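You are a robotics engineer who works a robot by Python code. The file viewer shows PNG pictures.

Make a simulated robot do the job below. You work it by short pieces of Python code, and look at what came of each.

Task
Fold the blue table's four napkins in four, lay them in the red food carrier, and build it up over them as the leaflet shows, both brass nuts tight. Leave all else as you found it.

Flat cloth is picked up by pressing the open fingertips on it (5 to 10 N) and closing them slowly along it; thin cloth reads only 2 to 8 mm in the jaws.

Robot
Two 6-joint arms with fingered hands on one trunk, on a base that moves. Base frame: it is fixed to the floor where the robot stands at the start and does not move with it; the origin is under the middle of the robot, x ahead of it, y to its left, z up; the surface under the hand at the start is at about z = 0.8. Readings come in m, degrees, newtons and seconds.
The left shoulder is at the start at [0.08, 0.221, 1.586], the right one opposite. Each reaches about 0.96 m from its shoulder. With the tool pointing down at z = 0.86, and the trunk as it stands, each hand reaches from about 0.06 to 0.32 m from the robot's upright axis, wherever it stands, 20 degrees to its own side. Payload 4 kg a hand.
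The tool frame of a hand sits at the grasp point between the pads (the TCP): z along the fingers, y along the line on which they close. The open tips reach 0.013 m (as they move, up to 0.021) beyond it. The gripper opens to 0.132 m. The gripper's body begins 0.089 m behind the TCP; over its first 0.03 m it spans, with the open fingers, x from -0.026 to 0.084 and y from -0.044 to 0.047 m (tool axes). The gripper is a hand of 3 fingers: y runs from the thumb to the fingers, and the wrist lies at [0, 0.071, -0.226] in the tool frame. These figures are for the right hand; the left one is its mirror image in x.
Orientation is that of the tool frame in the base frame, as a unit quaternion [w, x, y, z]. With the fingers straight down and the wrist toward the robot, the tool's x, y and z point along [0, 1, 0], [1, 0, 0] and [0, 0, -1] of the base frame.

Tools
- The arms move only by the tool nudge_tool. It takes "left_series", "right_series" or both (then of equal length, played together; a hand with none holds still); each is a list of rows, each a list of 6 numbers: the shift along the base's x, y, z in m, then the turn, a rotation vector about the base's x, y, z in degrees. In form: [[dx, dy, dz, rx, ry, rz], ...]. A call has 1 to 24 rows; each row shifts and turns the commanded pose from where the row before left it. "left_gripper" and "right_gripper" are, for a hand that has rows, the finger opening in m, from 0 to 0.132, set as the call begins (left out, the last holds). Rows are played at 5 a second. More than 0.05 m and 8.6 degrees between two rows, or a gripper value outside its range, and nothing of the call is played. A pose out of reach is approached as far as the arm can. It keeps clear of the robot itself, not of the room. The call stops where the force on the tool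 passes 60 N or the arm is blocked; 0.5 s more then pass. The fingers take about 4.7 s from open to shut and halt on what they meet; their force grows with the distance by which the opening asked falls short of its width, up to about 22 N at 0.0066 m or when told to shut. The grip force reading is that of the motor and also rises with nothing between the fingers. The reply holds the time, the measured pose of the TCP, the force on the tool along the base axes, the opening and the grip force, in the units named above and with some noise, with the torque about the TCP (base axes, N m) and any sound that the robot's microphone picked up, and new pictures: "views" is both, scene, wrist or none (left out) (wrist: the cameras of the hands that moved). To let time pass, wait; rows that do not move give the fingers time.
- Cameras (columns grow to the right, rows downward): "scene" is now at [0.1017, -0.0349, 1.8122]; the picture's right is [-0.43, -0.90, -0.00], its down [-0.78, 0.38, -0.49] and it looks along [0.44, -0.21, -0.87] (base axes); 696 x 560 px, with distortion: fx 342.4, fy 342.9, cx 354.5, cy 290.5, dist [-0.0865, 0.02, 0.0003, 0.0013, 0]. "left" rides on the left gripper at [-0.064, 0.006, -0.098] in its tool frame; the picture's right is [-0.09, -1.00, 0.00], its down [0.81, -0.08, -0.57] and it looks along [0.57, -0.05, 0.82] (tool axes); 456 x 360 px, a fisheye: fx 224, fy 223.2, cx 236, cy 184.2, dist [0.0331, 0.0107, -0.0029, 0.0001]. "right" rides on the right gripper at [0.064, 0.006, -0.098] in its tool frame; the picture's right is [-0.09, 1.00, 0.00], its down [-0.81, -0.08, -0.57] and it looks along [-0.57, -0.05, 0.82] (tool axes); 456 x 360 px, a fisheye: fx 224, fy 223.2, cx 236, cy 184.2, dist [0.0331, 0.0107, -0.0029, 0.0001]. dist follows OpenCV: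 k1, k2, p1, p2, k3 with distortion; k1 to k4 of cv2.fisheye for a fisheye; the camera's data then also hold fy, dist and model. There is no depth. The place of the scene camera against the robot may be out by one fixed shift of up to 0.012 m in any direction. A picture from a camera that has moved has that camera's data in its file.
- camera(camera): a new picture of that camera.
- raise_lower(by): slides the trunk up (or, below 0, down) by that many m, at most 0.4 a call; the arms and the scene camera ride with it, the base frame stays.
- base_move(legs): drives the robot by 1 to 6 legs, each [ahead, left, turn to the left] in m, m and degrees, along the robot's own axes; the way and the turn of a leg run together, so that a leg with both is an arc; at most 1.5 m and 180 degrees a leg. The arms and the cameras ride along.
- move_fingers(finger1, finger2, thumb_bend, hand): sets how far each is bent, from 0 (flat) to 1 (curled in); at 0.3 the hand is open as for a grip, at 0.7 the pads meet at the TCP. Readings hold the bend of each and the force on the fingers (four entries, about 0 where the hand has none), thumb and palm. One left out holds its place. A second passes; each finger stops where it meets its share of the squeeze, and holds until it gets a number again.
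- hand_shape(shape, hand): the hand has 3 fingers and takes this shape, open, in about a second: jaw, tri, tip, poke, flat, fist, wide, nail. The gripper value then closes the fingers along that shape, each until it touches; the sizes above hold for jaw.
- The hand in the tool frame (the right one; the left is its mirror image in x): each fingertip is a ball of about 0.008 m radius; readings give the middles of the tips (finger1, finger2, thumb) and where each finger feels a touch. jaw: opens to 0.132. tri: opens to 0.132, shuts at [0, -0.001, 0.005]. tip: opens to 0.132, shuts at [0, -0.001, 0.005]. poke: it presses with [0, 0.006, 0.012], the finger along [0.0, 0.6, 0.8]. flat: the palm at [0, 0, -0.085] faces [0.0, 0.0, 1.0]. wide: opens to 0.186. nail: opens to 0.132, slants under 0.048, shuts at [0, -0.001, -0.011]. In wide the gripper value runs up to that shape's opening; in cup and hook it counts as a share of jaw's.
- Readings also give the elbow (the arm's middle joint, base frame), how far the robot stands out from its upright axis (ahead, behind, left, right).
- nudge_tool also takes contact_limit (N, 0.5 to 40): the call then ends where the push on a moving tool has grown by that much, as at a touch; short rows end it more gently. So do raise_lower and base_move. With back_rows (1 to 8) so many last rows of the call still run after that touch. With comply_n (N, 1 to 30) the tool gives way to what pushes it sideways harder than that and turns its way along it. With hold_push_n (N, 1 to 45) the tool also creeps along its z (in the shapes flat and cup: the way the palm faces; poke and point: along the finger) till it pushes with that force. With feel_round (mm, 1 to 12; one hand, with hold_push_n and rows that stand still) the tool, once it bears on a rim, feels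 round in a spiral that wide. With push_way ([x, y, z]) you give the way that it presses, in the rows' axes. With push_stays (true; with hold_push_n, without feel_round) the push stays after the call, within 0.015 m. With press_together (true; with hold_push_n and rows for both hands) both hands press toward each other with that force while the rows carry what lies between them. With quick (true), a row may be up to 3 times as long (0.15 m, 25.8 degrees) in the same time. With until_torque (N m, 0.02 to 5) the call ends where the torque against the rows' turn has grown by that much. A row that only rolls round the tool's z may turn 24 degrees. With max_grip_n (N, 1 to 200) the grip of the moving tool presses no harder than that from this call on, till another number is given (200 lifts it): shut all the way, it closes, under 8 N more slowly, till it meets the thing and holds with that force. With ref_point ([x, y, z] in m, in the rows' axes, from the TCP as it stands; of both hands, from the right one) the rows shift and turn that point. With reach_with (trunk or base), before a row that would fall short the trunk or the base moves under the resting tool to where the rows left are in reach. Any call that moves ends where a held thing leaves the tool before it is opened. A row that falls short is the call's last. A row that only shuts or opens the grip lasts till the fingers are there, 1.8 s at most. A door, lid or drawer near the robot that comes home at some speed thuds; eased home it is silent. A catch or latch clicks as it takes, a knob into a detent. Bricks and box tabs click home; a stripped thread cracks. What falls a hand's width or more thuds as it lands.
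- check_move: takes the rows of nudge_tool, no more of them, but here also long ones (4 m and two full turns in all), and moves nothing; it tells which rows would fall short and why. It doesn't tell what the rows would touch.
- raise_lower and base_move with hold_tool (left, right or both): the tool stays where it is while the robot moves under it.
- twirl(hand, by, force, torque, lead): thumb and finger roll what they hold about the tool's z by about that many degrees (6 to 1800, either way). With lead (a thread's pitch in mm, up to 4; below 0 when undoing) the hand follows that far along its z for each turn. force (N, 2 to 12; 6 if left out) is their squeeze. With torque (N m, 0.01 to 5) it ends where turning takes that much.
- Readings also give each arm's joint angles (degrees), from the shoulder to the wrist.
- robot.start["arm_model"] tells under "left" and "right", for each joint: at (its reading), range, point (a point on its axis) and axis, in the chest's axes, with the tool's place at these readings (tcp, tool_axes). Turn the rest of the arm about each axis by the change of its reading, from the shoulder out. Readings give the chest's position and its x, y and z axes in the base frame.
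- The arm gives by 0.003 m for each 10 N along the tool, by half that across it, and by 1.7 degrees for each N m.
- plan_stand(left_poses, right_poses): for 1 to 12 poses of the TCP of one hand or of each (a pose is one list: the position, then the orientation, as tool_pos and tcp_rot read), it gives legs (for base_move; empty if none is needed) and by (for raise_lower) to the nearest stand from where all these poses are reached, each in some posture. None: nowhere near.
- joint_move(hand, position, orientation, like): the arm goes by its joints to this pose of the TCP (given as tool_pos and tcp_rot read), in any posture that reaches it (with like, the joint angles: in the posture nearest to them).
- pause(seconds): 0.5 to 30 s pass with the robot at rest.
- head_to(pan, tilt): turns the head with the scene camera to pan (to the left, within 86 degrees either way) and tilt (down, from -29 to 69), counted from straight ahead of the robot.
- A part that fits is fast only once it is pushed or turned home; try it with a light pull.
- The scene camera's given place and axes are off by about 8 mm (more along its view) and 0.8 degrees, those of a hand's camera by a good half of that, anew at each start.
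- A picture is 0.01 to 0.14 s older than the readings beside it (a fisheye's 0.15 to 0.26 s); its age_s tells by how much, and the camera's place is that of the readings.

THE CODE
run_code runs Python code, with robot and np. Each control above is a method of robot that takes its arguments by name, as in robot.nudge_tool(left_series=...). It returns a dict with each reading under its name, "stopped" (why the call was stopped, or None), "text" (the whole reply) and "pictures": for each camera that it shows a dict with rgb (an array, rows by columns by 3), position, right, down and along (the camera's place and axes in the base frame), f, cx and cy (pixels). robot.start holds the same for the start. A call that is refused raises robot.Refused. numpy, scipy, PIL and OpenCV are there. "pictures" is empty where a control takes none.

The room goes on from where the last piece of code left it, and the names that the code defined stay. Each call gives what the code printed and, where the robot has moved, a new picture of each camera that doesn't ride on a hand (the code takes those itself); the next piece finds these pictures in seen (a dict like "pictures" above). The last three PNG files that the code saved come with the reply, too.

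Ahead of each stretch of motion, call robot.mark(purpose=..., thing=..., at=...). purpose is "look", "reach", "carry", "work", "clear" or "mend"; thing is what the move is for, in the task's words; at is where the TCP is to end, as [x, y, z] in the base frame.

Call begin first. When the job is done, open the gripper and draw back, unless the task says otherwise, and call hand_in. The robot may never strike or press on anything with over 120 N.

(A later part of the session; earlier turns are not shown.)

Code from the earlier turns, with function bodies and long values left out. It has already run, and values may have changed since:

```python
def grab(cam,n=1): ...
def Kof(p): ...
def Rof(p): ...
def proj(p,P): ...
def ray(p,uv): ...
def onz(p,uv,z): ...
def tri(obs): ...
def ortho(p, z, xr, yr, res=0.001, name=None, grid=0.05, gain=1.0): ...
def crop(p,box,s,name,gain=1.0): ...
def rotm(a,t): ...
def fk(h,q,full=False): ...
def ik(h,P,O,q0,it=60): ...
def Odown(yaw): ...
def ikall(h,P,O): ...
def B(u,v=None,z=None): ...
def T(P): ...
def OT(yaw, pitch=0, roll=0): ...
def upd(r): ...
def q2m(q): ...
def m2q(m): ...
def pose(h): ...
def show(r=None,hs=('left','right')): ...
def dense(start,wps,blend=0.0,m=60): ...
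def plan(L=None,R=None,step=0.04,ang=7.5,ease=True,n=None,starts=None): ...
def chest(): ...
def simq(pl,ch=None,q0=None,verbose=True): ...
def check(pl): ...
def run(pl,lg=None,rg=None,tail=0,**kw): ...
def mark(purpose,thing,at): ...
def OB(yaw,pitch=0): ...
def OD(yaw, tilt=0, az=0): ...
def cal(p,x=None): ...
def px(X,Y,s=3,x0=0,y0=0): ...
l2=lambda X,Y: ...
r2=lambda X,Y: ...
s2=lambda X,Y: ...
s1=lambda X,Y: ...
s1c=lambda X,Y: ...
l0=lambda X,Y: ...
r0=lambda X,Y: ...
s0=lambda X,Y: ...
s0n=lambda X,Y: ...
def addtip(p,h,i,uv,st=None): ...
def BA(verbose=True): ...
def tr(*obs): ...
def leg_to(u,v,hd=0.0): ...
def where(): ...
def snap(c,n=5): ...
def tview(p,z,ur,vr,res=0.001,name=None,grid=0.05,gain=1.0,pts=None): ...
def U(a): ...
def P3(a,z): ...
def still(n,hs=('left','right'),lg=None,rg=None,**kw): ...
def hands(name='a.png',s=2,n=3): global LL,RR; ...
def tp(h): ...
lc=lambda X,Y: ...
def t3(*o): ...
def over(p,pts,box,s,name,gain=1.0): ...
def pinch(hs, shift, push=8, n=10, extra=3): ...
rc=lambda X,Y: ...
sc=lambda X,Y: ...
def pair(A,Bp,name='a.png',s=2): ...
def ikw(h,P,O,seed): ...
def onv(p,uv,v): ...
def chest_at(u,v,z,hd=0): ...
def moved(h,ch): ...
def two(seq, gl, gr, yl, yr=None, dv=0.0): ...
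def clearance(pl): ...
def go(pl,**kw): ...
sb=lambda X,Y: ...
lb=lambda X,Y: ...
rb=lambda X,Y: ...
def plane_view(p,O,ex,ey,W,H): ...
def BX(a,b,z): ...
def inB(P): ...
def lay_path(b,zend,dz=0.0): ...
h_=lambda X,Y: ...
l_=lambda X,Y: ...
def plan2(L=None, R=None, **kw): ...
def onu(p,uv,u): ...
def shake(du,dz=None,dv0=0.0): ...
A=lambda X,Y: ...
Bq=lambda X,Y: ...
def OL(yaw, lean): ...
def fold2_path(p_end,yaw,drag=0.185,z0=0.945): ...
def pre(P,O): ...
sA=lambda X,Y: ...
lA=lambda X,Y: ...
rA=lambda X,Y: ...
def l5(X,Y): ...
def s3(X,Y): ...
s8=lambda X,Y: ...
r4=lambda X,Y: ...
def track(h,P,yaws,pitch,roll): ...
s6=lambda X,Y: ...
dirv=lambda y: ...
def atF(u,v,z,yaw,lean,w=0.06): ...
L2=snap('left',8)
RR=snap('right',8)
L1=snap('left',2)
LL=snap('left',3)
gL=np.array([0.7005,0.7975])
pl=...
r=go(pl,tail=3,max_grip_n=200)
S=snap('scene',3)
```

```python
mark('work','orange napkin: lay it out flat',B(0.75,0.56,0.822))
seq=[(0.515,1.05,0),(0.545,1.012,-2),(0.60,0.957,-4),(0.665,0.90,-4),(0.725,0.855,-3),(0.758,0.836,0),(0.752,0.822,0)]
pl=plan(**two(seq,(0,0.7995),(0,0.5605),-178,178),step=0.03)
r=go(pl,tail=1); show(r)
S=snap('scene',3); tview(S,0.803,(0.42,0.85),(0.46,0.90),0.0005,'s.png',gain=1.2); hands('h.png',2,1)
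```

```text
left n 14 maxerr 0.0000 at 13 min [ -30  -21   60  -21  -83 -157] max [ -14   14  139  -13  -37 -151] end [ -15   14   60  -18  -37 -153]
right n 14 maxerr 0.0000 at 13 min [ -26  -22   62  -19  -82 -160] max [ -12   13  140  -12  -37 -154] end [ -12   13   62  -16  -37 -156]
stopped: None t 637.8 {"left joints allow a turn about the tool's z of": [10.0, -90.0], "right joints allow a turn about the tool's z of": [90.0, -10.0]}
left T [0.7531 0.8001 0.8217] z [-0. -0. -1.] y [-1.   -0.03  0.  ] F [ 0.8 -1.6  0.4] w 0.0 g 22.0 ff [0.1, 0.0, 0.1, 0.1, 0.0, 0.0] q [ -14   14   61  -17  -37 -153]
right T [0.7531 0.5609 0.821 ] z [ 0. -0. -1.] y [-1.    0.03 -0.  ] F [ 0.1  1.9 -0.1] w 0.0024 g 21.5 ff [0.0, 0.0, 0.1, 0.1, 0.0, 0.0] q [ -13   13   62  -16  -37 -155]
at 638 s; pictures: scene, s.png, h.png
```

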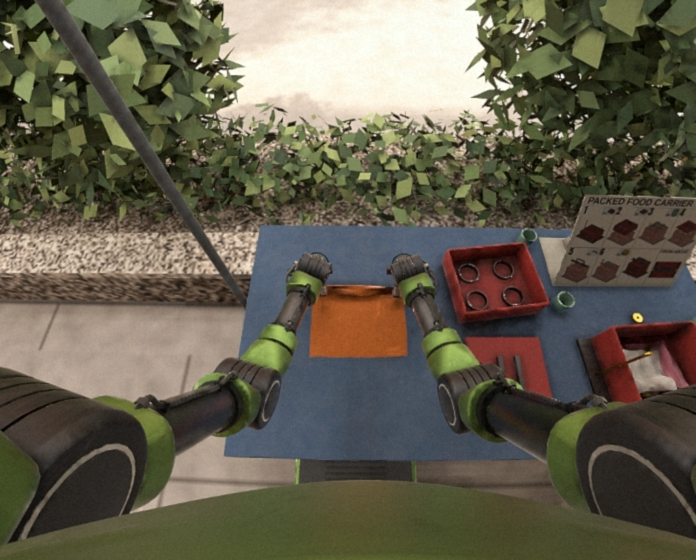

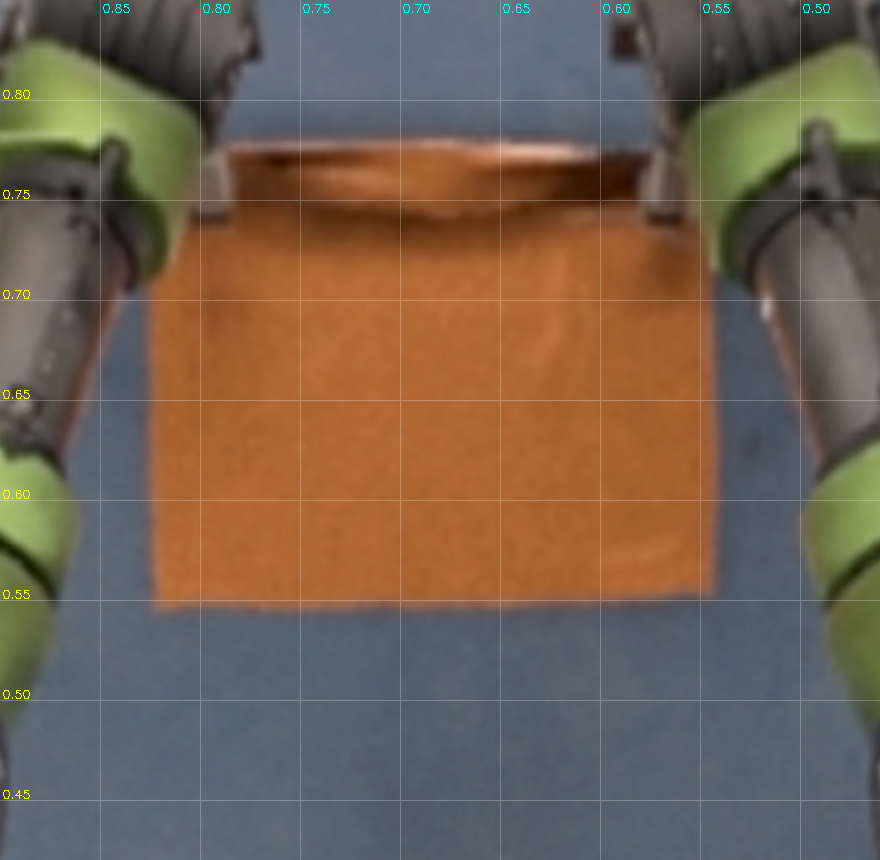

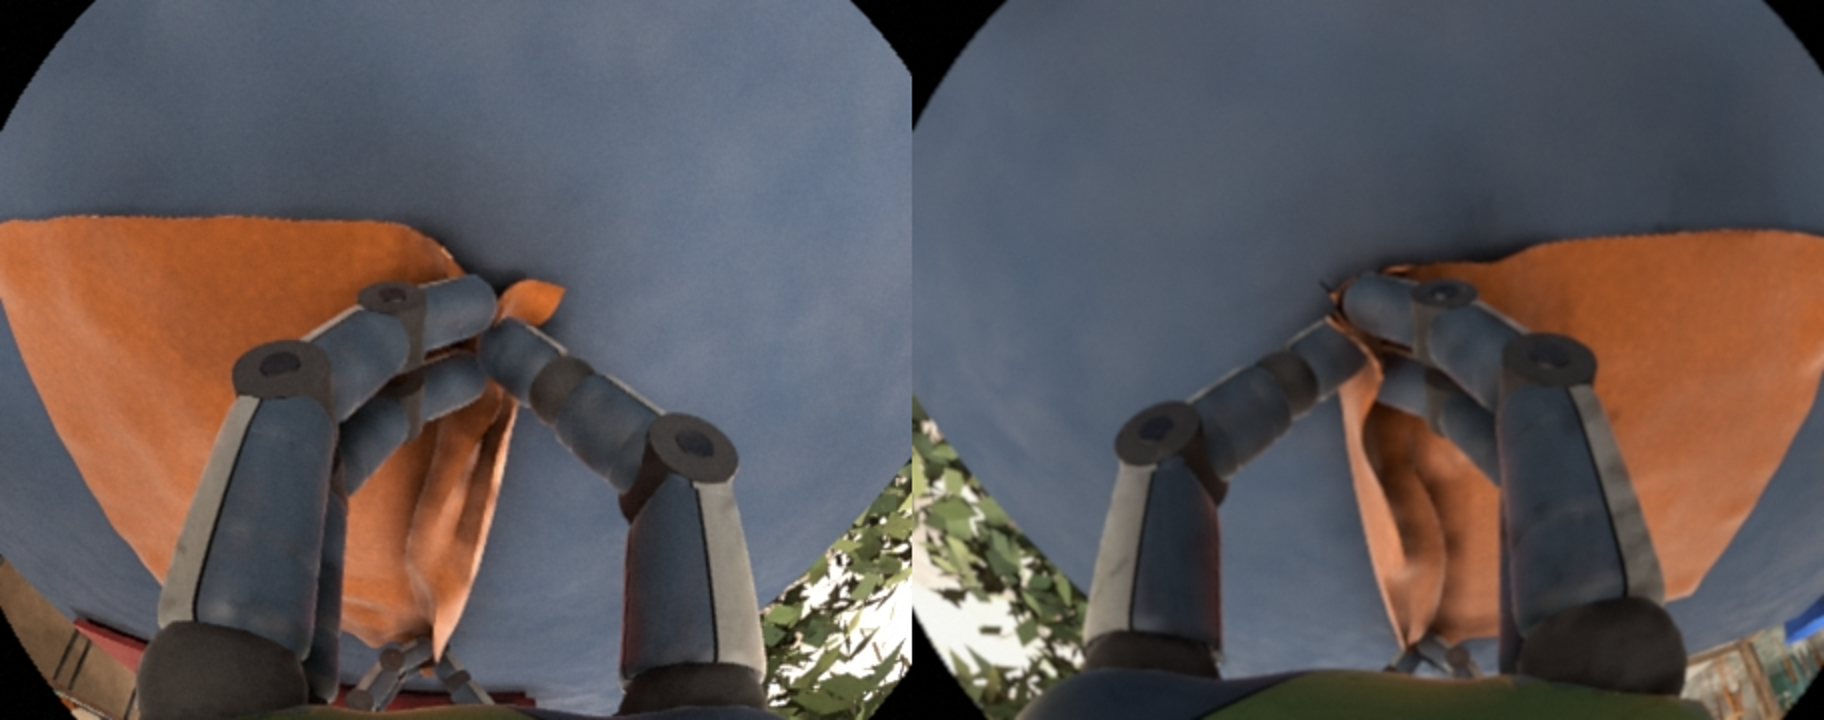

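```python
mark('clear','orange napkin: let go of far corners',B(0.755,0.56,0.87))
r=still(4,lg=0.046,rg=0.046)
mark('reach','orange napkin, ends of its middle line',B(0.685,0.565,0.823))
pl=plan(**two([(0.762,0.84,0),(0.755,0.87,0),(0.685,0.875,0)],(0,0.801),(0,0.563),-179,179),step=0.03)
r=go(pl); show(r)
hands('h.png',2,3); S=snap('scene',3); tview(S,0.803,(0.48,0.88),(0.46,0.90),0.0005,'s.png',gain=1.2)
```

```text
left n 6 maxerr 0.0000 at 0 min [ -17    0   60  -18  -49 -159] max [ -14   14   87  -14  -37 -153] end [ -17    0   87  -15  -49 -157]
right n 6 maxerr 0.0000 at 0 min [ -15    0   62  -16  -49 -160] max [ -12   13   87  -13  -36 -155] end [ -15    0   87  -14  -49 -158]
stopped: None t 641.8 {"left joints allow a turn about the tool's z of": [10.0, -130.0], "right joints allow a turn about the tool's z of": [130.0, 0.0]}
left T [0.6852 0.8006 0.8753] z [ 0.01  0.   -1.  ] y [-1.   -0.02 -0.01] F [ 1.3 -0.1  0. ] w 0.0462 g 0.0 ff [0.1, 0.0, 0.1, 0.1, 0.0, 0.0] q [ -17    0   87  -15  -49 -157]
right T [0.6845 0.5625 0.8763] z [ 0. -0. -1.] y [-1.    0.02 -0.  ] F [ 0.7 -0.5 -0.7] w 0.0456 g 0.0 ff [0.1, 0.0, 0.0, 0.0, 0.0, 0.1] q [ -15   -1   88  -14  -49 -158]
at 642 s; pictures: scene, h.png, s.png
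```

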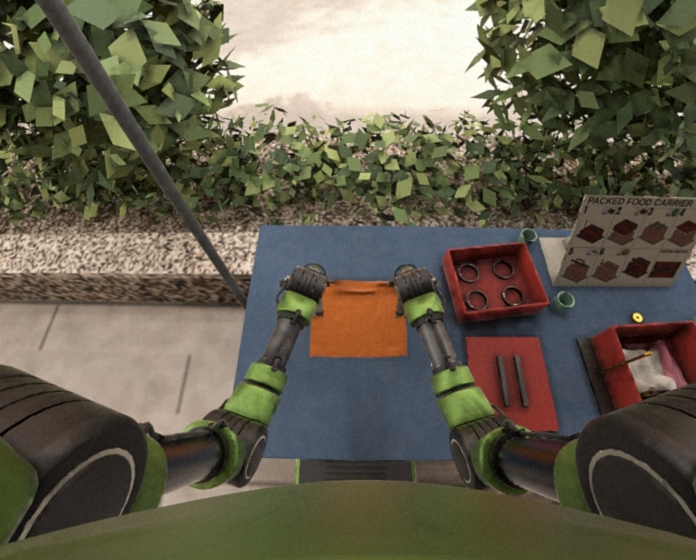

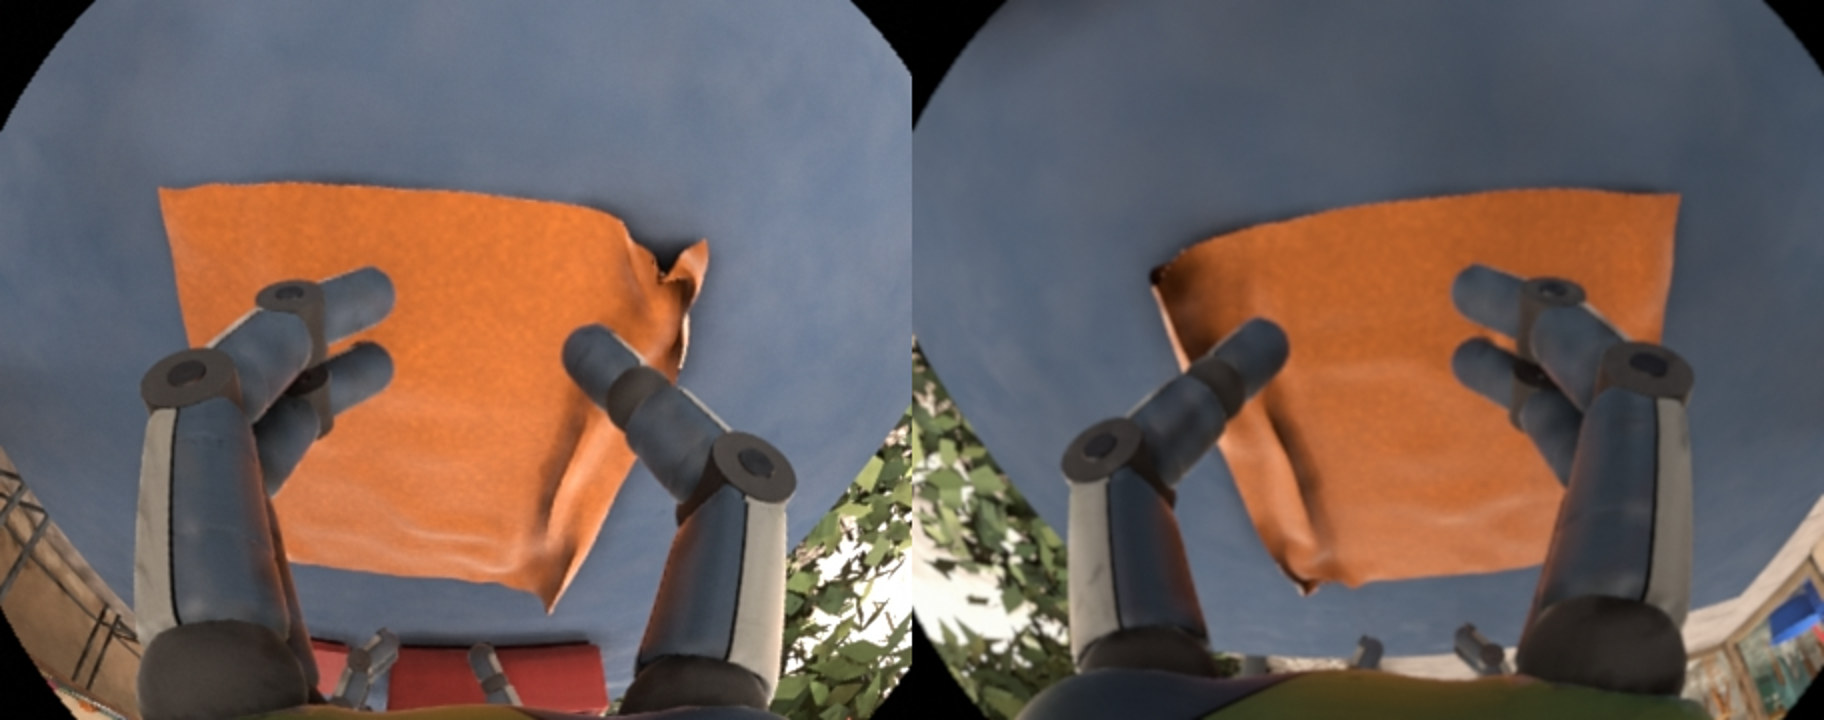

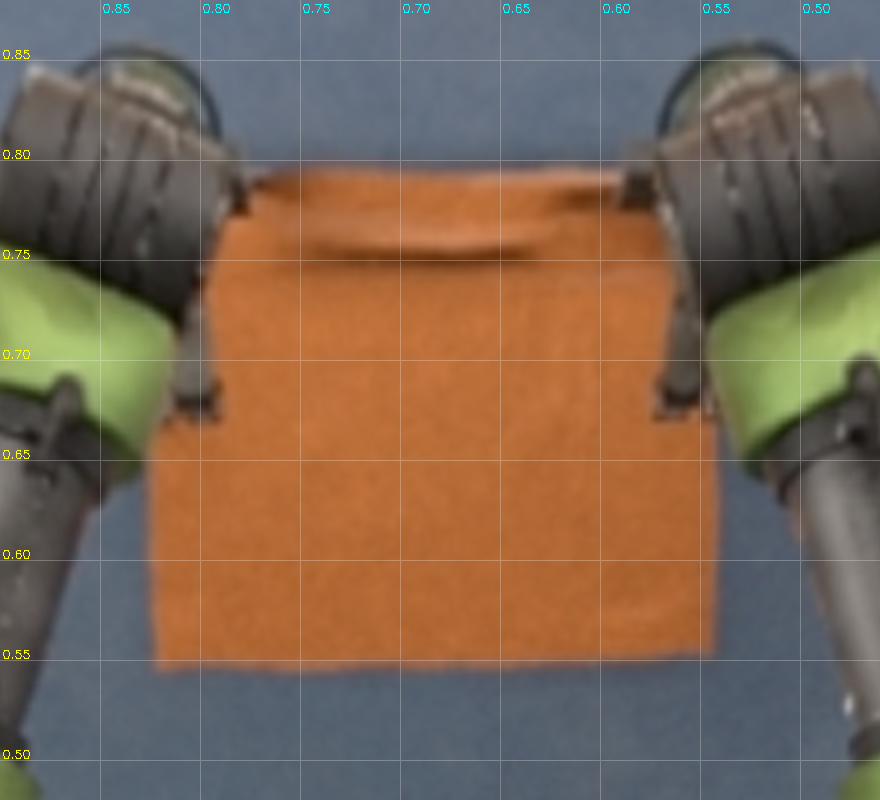

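```python
LL=snap('left',6); RR=snap('right',6)
crop(LL,(250,90,380,320),5,'l2.png',gain=1.2); crop(RR,(100,100,230,320),5,'r2.png',gain=1.2)
print('K2',t3((LL,px(550,612,2)),(RR,px(1152-912,283,2))))
print('K1',t3((LL,px(706,240,2)),(RR,px(1305-912,595,2))))
for nm,p,pts in (('L',LL,[(160,187),(400,185),(560,203),(625,222),(660,270),(706,240)]),('R',RR,[(1680-912,194),(1450-912,195),(1250-912,228),(1185-912,247),(1152-912,272)])):
    print(nm,[T(onz(p,px(*q,2),0.803))[0,:2].round(3).tolist() for q in pts])
```

```text
K2 (array([0.7691, 0.5491, 0.8315]), [0.0004, 0.0004])
K1 (array([0.7736, 0.8253, 0.8125]), [0.0003, 0.0003])
L [[0.547, 0.825], [0.652, 0.827], [0.713, 0.827], [0.741, 0.824], [0.762, 0.806], [0.779, 0.823]]
R [[0.548, 0.54], [0.652, 0.539], [0.734, 0.542], [0.765, 0.545], [0.785, 0.554]]
at 642 s; pictures: l2.png, r2.png
```

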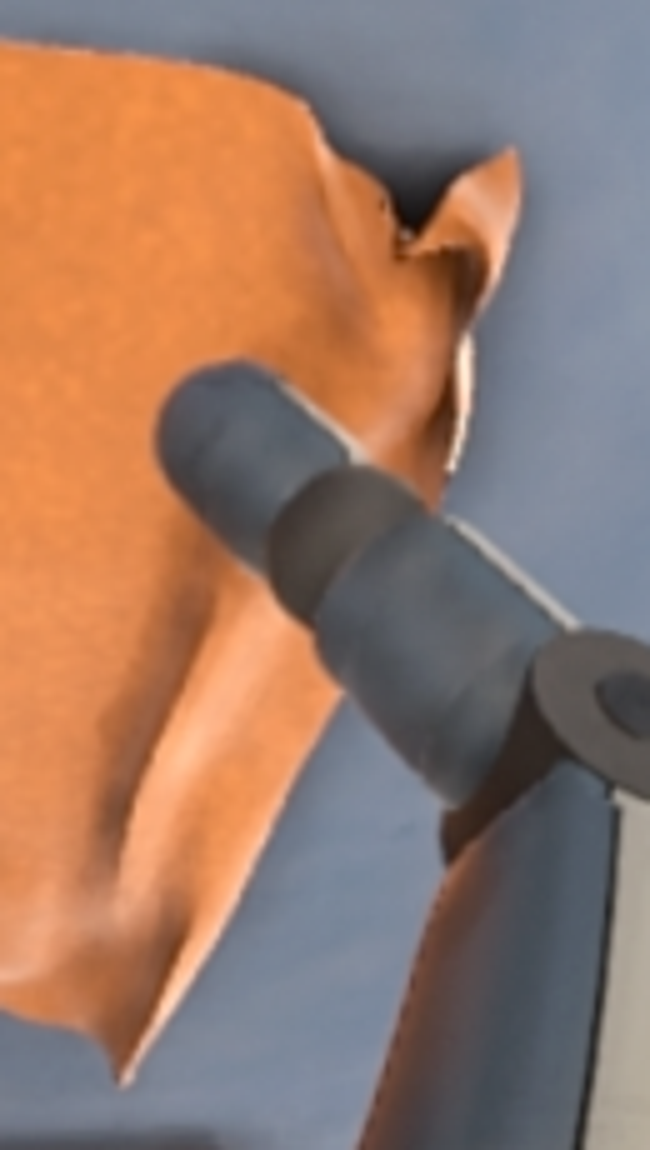

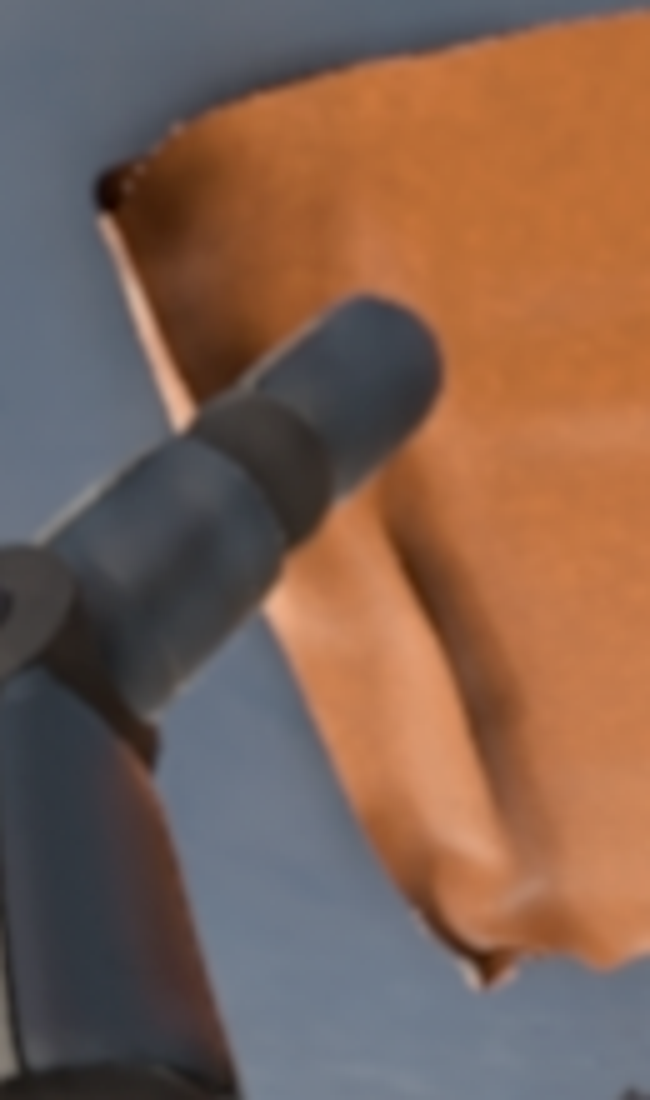

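```python
gl=(0.688,0.8045); gr=(0.689,0.5615)
pl=plan(**two([(0,0.848,0),(0,0.823,0)],gl,gr,-180,180),step=0.025); r=go(pl)
r=still(6,hold_push_n=8); show(r)
mark('work','orange napkin: first fold',B(gr[0]-0.08,gr[1],0.828))
r=pinch(('left','right'),[(0,0),(0,0)]); show(r)
pl=plan(**two([(0.004,0.86,0),(0.02,0.925,0),(0.035,0.975,0)],gl,gr,-179,179),step=0.03)
r=go(pl,tail=3,max_grip_n=200); show(r)
hands('h.png',2,2); S=snap('scene',3); crop(S,(280,240,440,380),7,'s.png',gain=1.4)
```

```text
left n 4 maxerr 0.0002 at 4 min [ -17    0   75  -16  -49 -157] max [ -16    3   87  -15  -40 -156] end [ -16    3   75  -16  -40 -156]
right n 4 maxerr 0.0002 at 4 min [ -15   -1   75  -15  -49 -159] max [ -14    2   88  -14  -40 -157] end [ -14    2   75  -15  -40 -157]
stopped: None t 644.8 {'left_mean force': [0.5, 0.42, 4.64], 'right_mean force': [-0.8, 0.71, 4.84], 'right_touch': [None, None, [0.0017, -0.0348, 0.0141]], "left joints allow a turn about the tool's z of": [10.0, -340.0], "right joints allow a turn about the tool's z of": [340.0, 0.0]}
left T [0.6882 0.8048 0.8154] z [-0.  0. -1.] y [-1. -0.  0.] F [-0.2  1.2  8.6] w 0.0459 g 0.0 ff [0.1, 0.0, 0.1, 0.0, 0.0, 0.0] q [ -16    3   73  -16  -38 -155]
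right T [0.6889 0.5618 0.8146] z [-0.    0.01 -1.  ] y [-1.  0.  0.] F [-1.3  0.1  8.6] w 0.0462 g 0.0 ff [0.1, 0.0, 0.0, 0.0, 1.7, 0.1] q [ -14    3   73  -15  -38 -157]
stopped: None t 650.3 {'left_mean force': [1.02, -1.33, 7.72], 'right_mean force': [-1.0, 0.66, 8.02], "left joints allow a turn about the tool's z of": [10.0, -340.0], "right joints allow a turn about the tool's z of": [340.0, 0.0]}
left T [0.6884 0.8043 0.8157] z [ 0.  0. -1.] y [-1.  0. -0.] F [ 0.8 -1.3  7.8] w 0.0 g 7.0 ff [0.0, 0.1, 0.1, 0.0, 0.0, 0.0] q [ -16    3   73  -16  -38 -155]
right T [0.6896 0.5621 0.8155] z [ 0.    0.01 -1.  ] y [-1.  0. -0.] F [-1.3  1.1  6.9] w 0.0 g 6.6 ff [0.0, 0.0, 0.1, 0.1, 0.0, 0.0] q [ -14    3   74  -15  -38 -157]
left n 7 maxerr 0.0000 at 0 min [ -16    2   73  -16  -64 -163] max [ -15    6   97  -11  -38 -155] end [ -15    6   97  -11  -64 -163]
right n 7 maxerr 0.0000 at 0 min [ -14    1   73  -15  -64 -164] max [ -13    5   98  -10  -38 -157] end [ -13    5   98  -10  -64 -164]
stopped: None t 652.4 {'left_mean force': [0.44, -0.21, -0.29], 'right_mean force': [-0.49, 0.42, -0.56], "left joints allow a turn about the tool's z of": [0.0, -100.0], "right joints allow a turn about the tool's z of": [100.0, 0.0]}
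left T [0.7227 0.8048 0.9703] z [-0.01 -0.   -1.  ] y [-1.   -0.02  0.01] F [ 0.5 -0.3 -0.4] w 0.0 g 21.7 ff [0.1, 0.0, 0.0, 0.1, 0.0, 0.1] q [ -15    5   97  -11  -64 -163]
right T [0.7235 0.5615 0.9715] z [-0. -0. -1.] y [-1.    0.02  0.  ] F [-0.9  0.6 -0.7] w 0.0 g 21.7 ff [0.0, 0.0, 0.0, 0.0, 0.0, 0.1] q [ -14    5   98  -10  -64 -164]
at 654 s; pictures: scene, h.png, s.png
```

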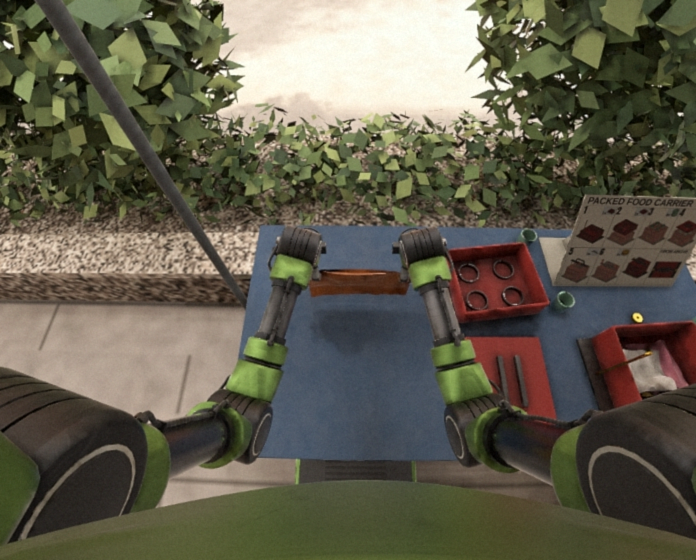

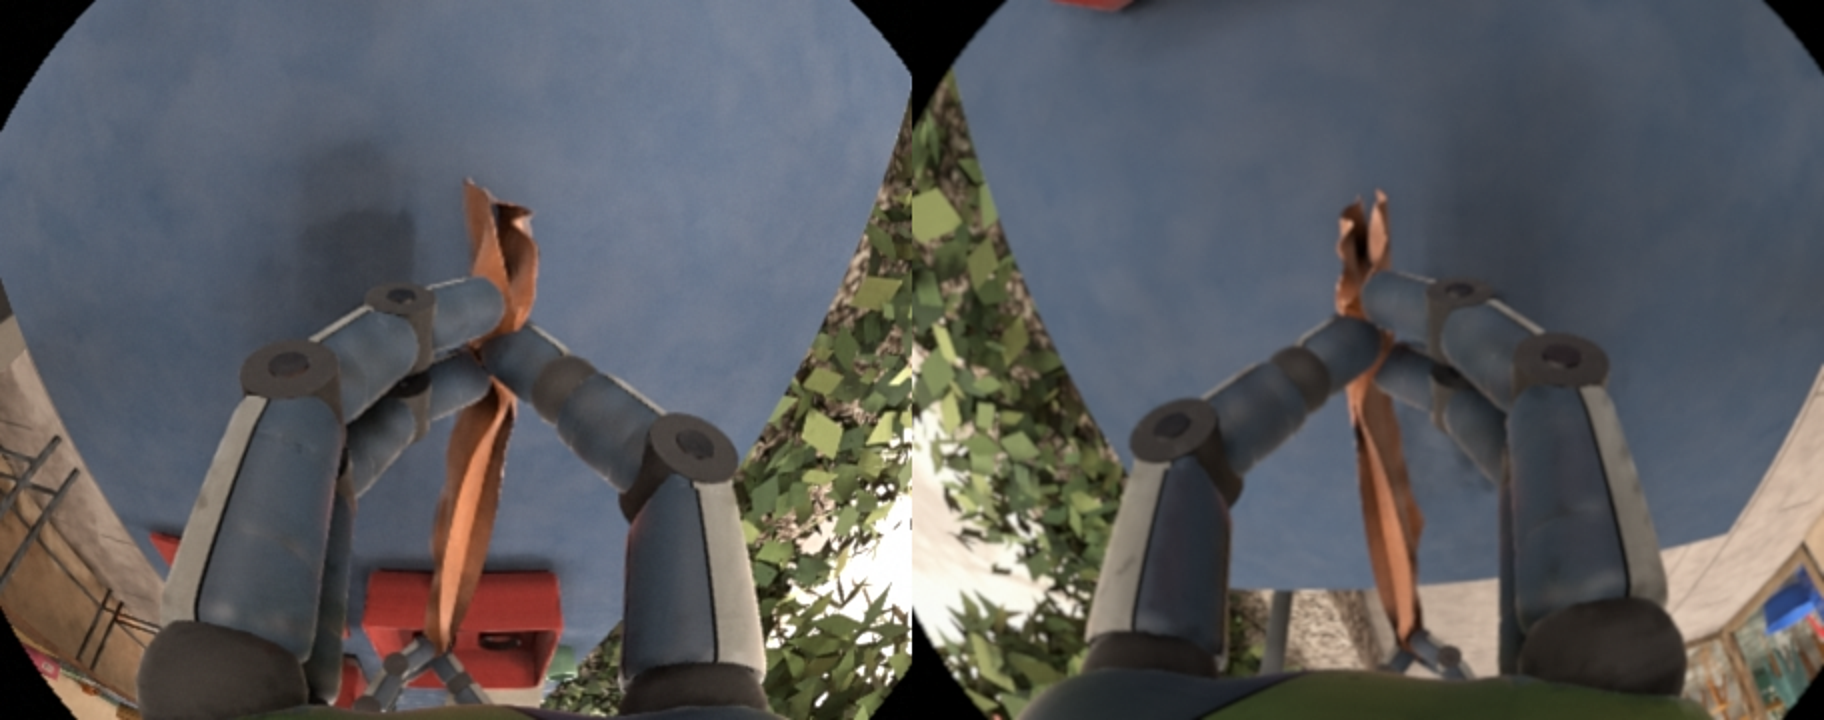

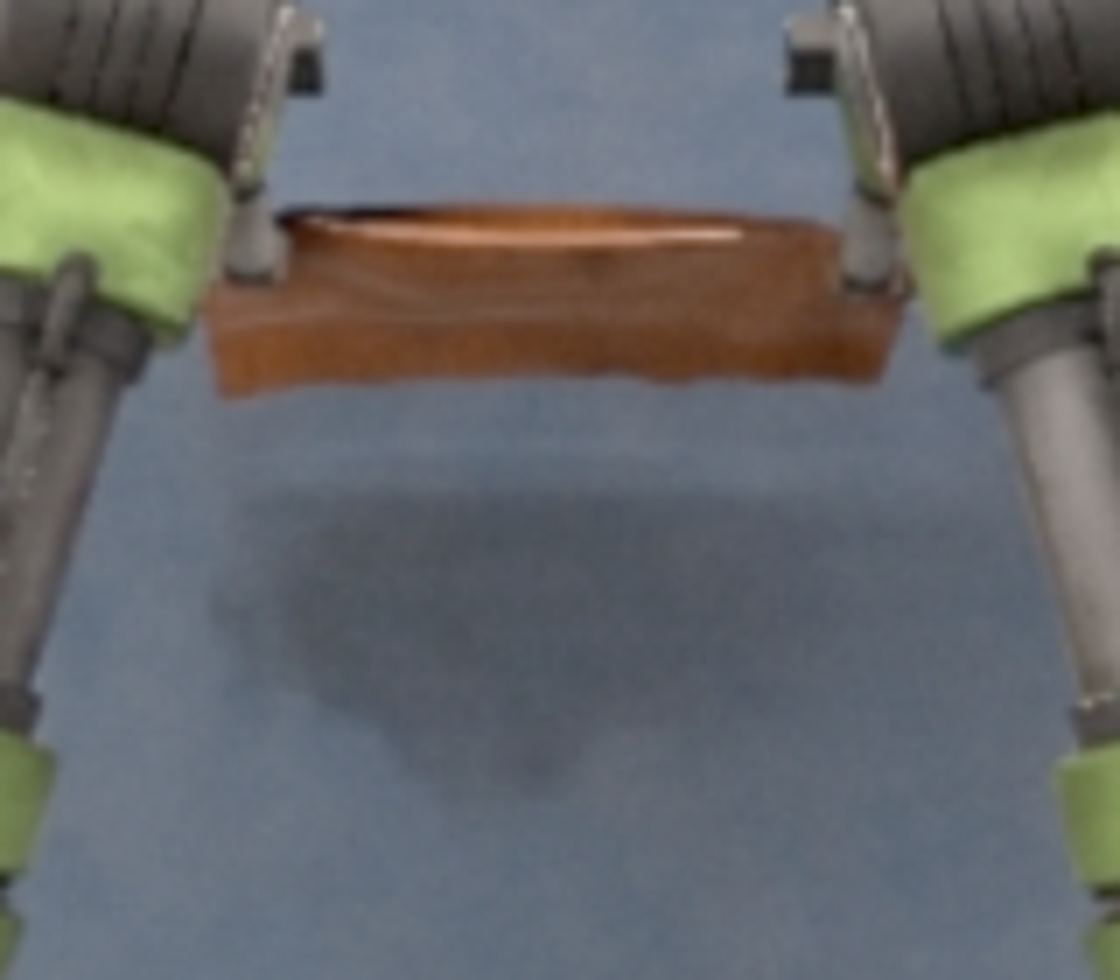

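```python
gl=(0,0.8045); gr=(0,0.5615)
pl=plan(**two([(0.703,0.94,4),(0.655,0.902,11),(0.60,0.858,19),(0.56,0.828,23)],gl,gr,-179,179),step=0.028)
r=go(pl,tail=1); show(r)
S0=snap('scene',2)
mark('clear','orange napkin: let go of the fold',B(0.53,0.56,0.9))
r=still(3,lg=0.03,rg=0.03)
pl=plan(**two([(0.548,0.85,23),(0.53,0.885,18)],gl,gr,-179,179),step=0.025); r=go(pl); show(r)
hands('h.png',2,2); S=snap('scene',3); tview(S,0.806,(0.45,0.80),(0.46,0.90),0.0005,'s.png',gain=1.2)
```

```text
left n 9 maxerr 0.0002 at 6 min [ -34  -23   91  -74  -64 -163] max [-15   5  99 -11 -30 -91] end [-34 -23  91 -74 -32 -91]
right n 9 maxerr 0.0002 at 6 min [ -32  -24   92  -75  -64 -164] max [-13   5 100 -10 -29 -91] end [-32 -24  92 -75 -30 -91]
stopped: None t 656.4 {"left joints allow a turn about the tool's z of": [20.0, -320.0], "right joints allow a turn about the tool's z of": [320.0, -20.0]}
left T [0.5591 0.805  0.8285] z [ 0.39 -0.   -0.92] y [-0.92 -0.02 -0.39] F [ 1.7 -1.2 -1.7] w 0.0 g 21.9 ff [0.1, 0.0, 0.1, 0.0, 0.1, 0.0] q [-34 -24  92 -74 -31 -91]
right T [0.5594 0.5611 0.8281] z [ 0.39  0.   -0.92] y [-0.92  0.02 -0.39] F [-0.1  0.4 -0.8] w 0.0 g 21.9 ff [0.1, 0.1, 0.1, 0.0, 0.1, 0.0] q [-32 -24  92 -75 -30 -90]
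left n 4 maxerr 0.0000 at 3 min [ -36  -29   91  -74  -39 -112] max [-34 -24 107 -53 -31 -91] end [ -36  -29  107  -53  -39 -112]
right n 4 maxerr 0.0000 at 3 min [ -34  -30   92  -75  -38 -113] max [-32 -24 108 -53 -30 -91] end [ -34  -30  108  -53  -38 -113]
stopped: None t 659.2 {"left joints allow a turn about the tool's z of": [10.0, -320.0], "right joints allow a turn about the tool's z of": [320.0, -10.0]}
left T [0.5291 0.8045 0.8855] z [ 0.31 -0.   -0.95] y [-0.95 -0.02 -0.31] F [ 1.4 -0.8 -2.2] w 0.0313 g 0.0 ff [0.0, 0.1, 0.0, 0.0, 0.1, 0.0] q [ -36  -30  107  -54  -39 -112]
right T [0.5302 0.5616 0.8849] z [ 0.31 -0.   -0.95] y [-0.95  0.02 -0.31] F [-0.1  0.7 -1.4] w 0.0313 g 0.1 ff [0.0, 0.0, 0.0, 0.0, 0.0, 0.0] q [ -35  -30  108  -53  -38 -112]
at 659 s; pictures: scene, h.png, s.png
```

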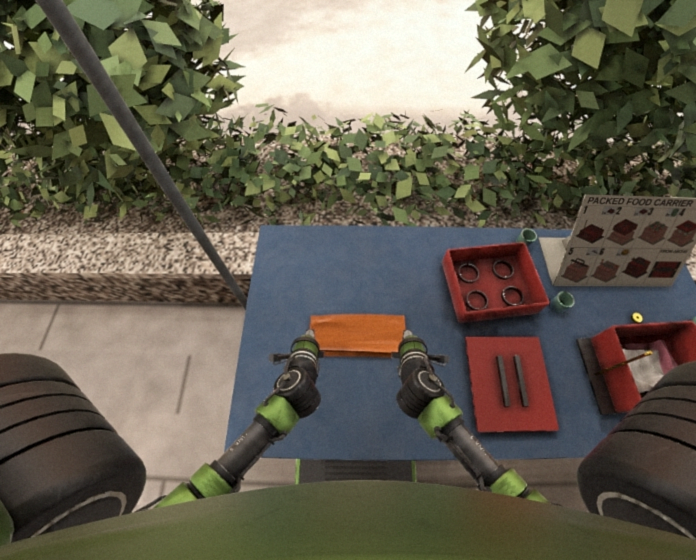

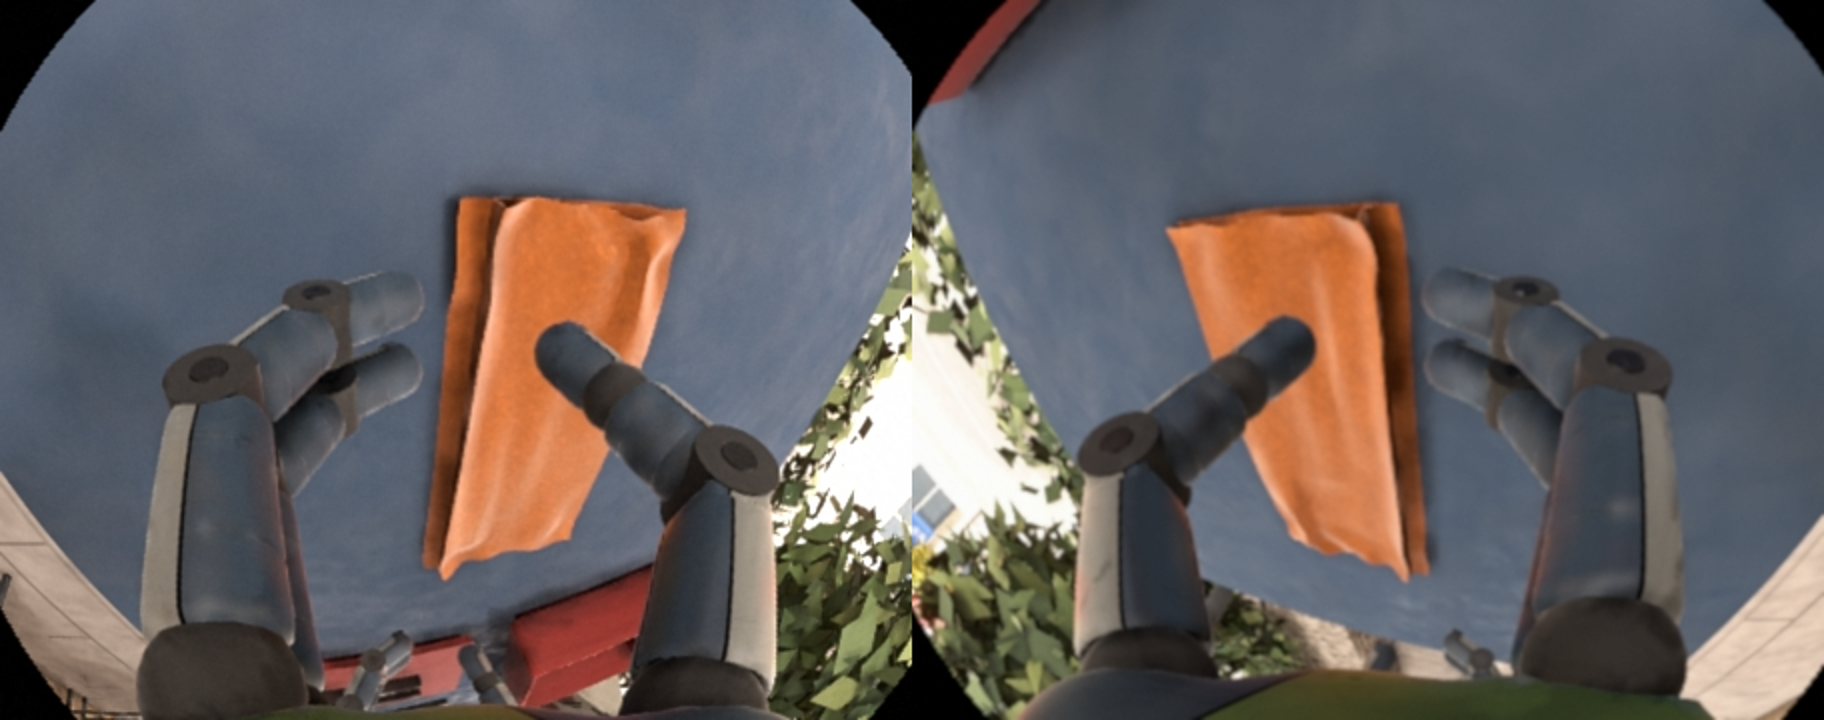

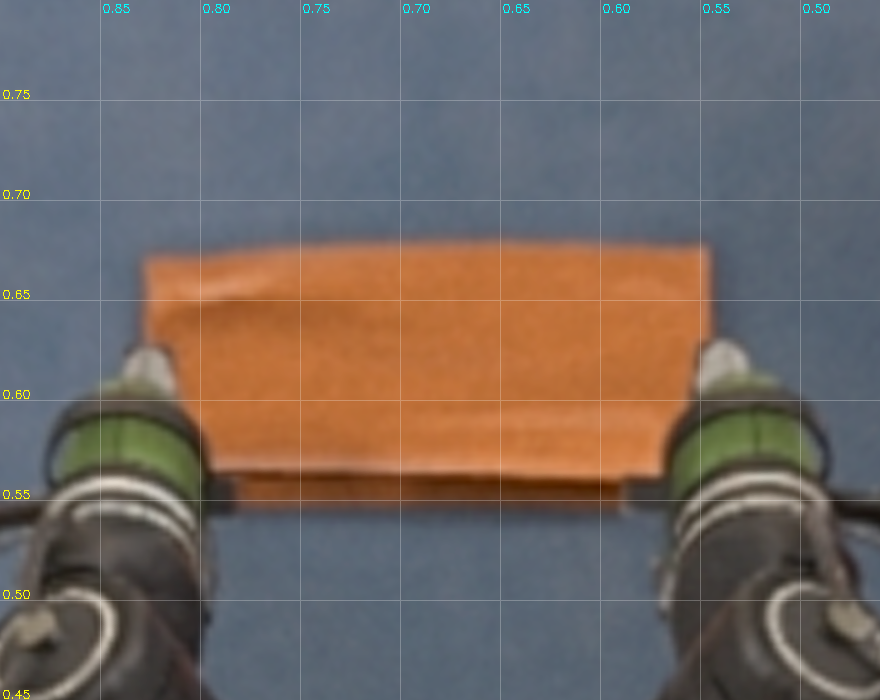

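```python
LL=snap('left',6); RR=snap('right',6)
crop(LL,(205,85,355,165),9,'l2.png',gain=1.3); crop(RR,(115,85,265,165),9,'r2.png',gain=1.3)
tview(LL,0.804,(0.52,0.70),(0.66,0.85),0.0002,'l.png',grid=0.02,gain=1.2)
```

```text
at 659 s; pictures: l2.png, r2.png, l.png
```

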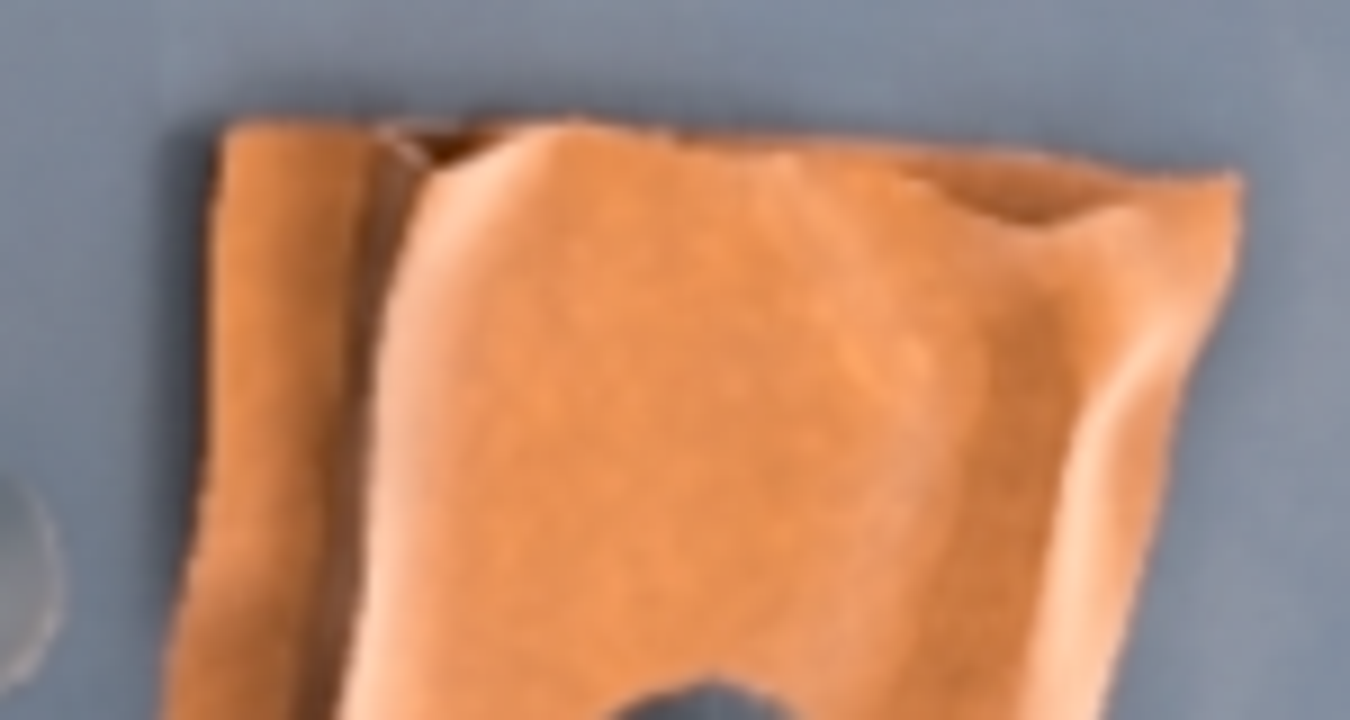

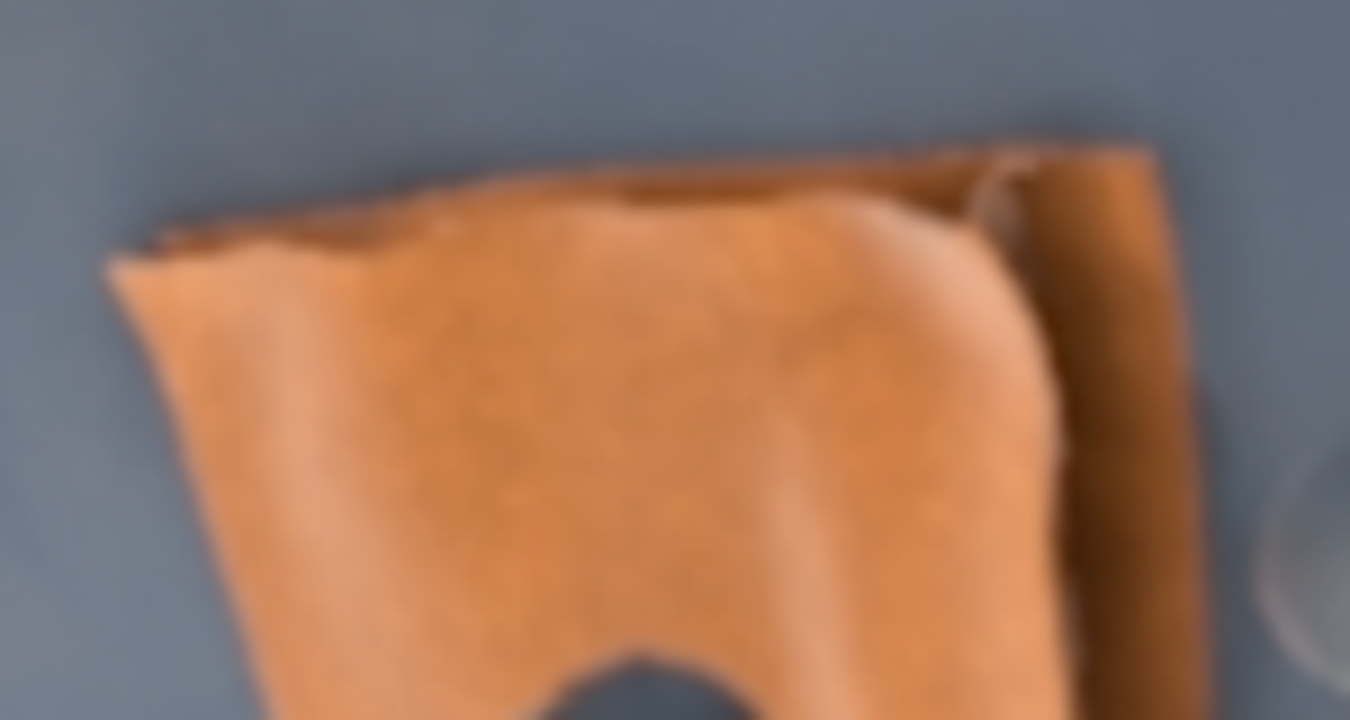

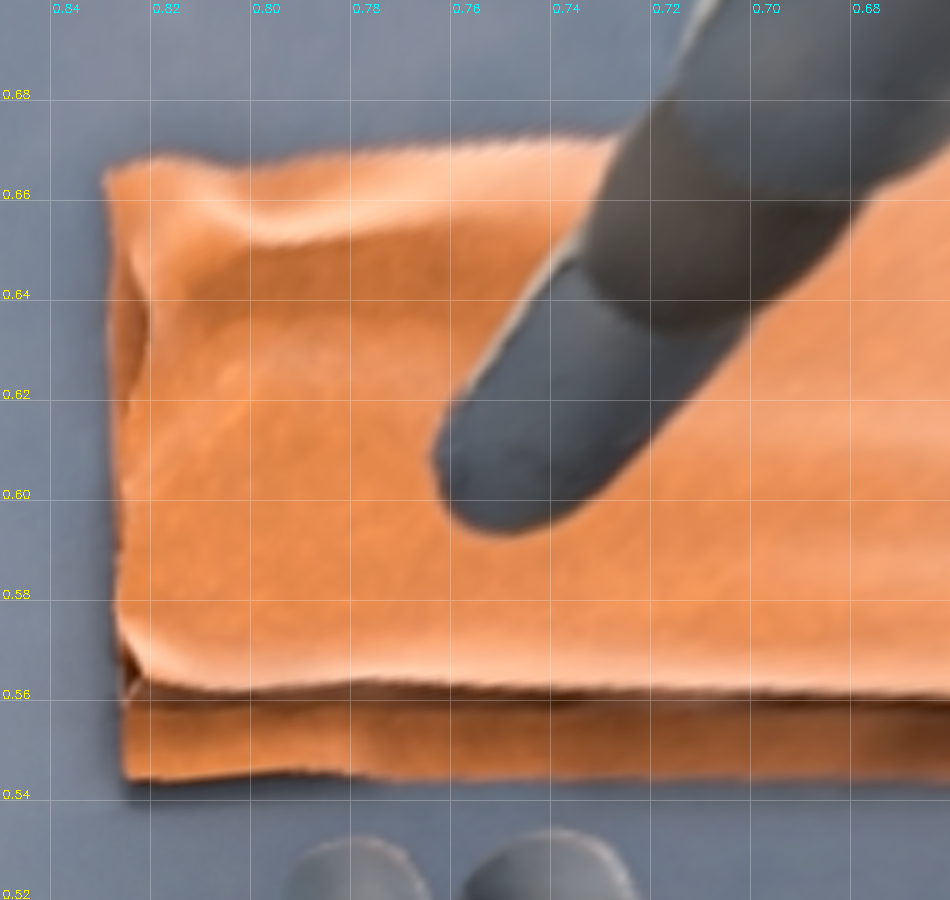

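```python
g2=(0.612,0.685)
mark('reach','orange napkin, middle of the strip',B(*g2,0.826))
pl=plan(L=[(B(0.52,0.87,0.95),OT(-160,12)),(B(0.52,0.97,1.02),OT(-130,10))],R=[(B(0.56,0.61,0.895),OT(140,12)),(B(*g2,0.868),OT(90,0))],ang=8.3)
clearance(pl); r=go(pl,rg=0.042); show(r)
RR=snap('right',3); tview(RR,0.806,(0.50,0.72),(0.52,0.86),0.0003,'r.png',grid=0.02,gain=1.2)
print(T(onz(RR,px(0,0),0.8)))
```

```text
min axis distance between arms 0.195
left n 12 maxerr 0.0000 at 0 min [ -36  -33  107  -53  -68 -127] max [   2  -29  134  -30  -39 -112] end [   2  -30  134  -30  -68 -127]
right n 12 maxerr 0.0000 at 2 min [ -42  -30   68  -54 -107 -113] max [-34  14 107 -32 -38 -54] end [ -39   14   68  -32 -107  -54]
stopped: None t 662.2 {"left joints allow a turn about the tool's z of": [30.0, -60.0], "right joints allow a turn about the tool's z of": [20.0, -110.0]}
left T [0.5205 0.97   1.0193] z [ 0.17  0.   -0.98] y [-0.63 -0.77 -0.11] F [ 0.8 -0.3 -1.4] w 0.0313 g 0.0 ff [0.1, 0.1, 0.0, 0.0, 0.1, 0.0] q [   2  -30  134  -30  -68 -127]
right T [0.6127 0.6857 0.8681] z [ 0.  0. -1.] y [-0.  1.  0.] F [ 0.5  0.7 -0.3] w 0.0427 g 0.0 ff [0.1, 0.1, 0.0, 0.0, 0.0, 0.0] q [ -39   14   68  -32 -107  -54]
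[[0.44293556 0.48872249 0.8       ]]
at 662 s; pictures: scene, r.png
```

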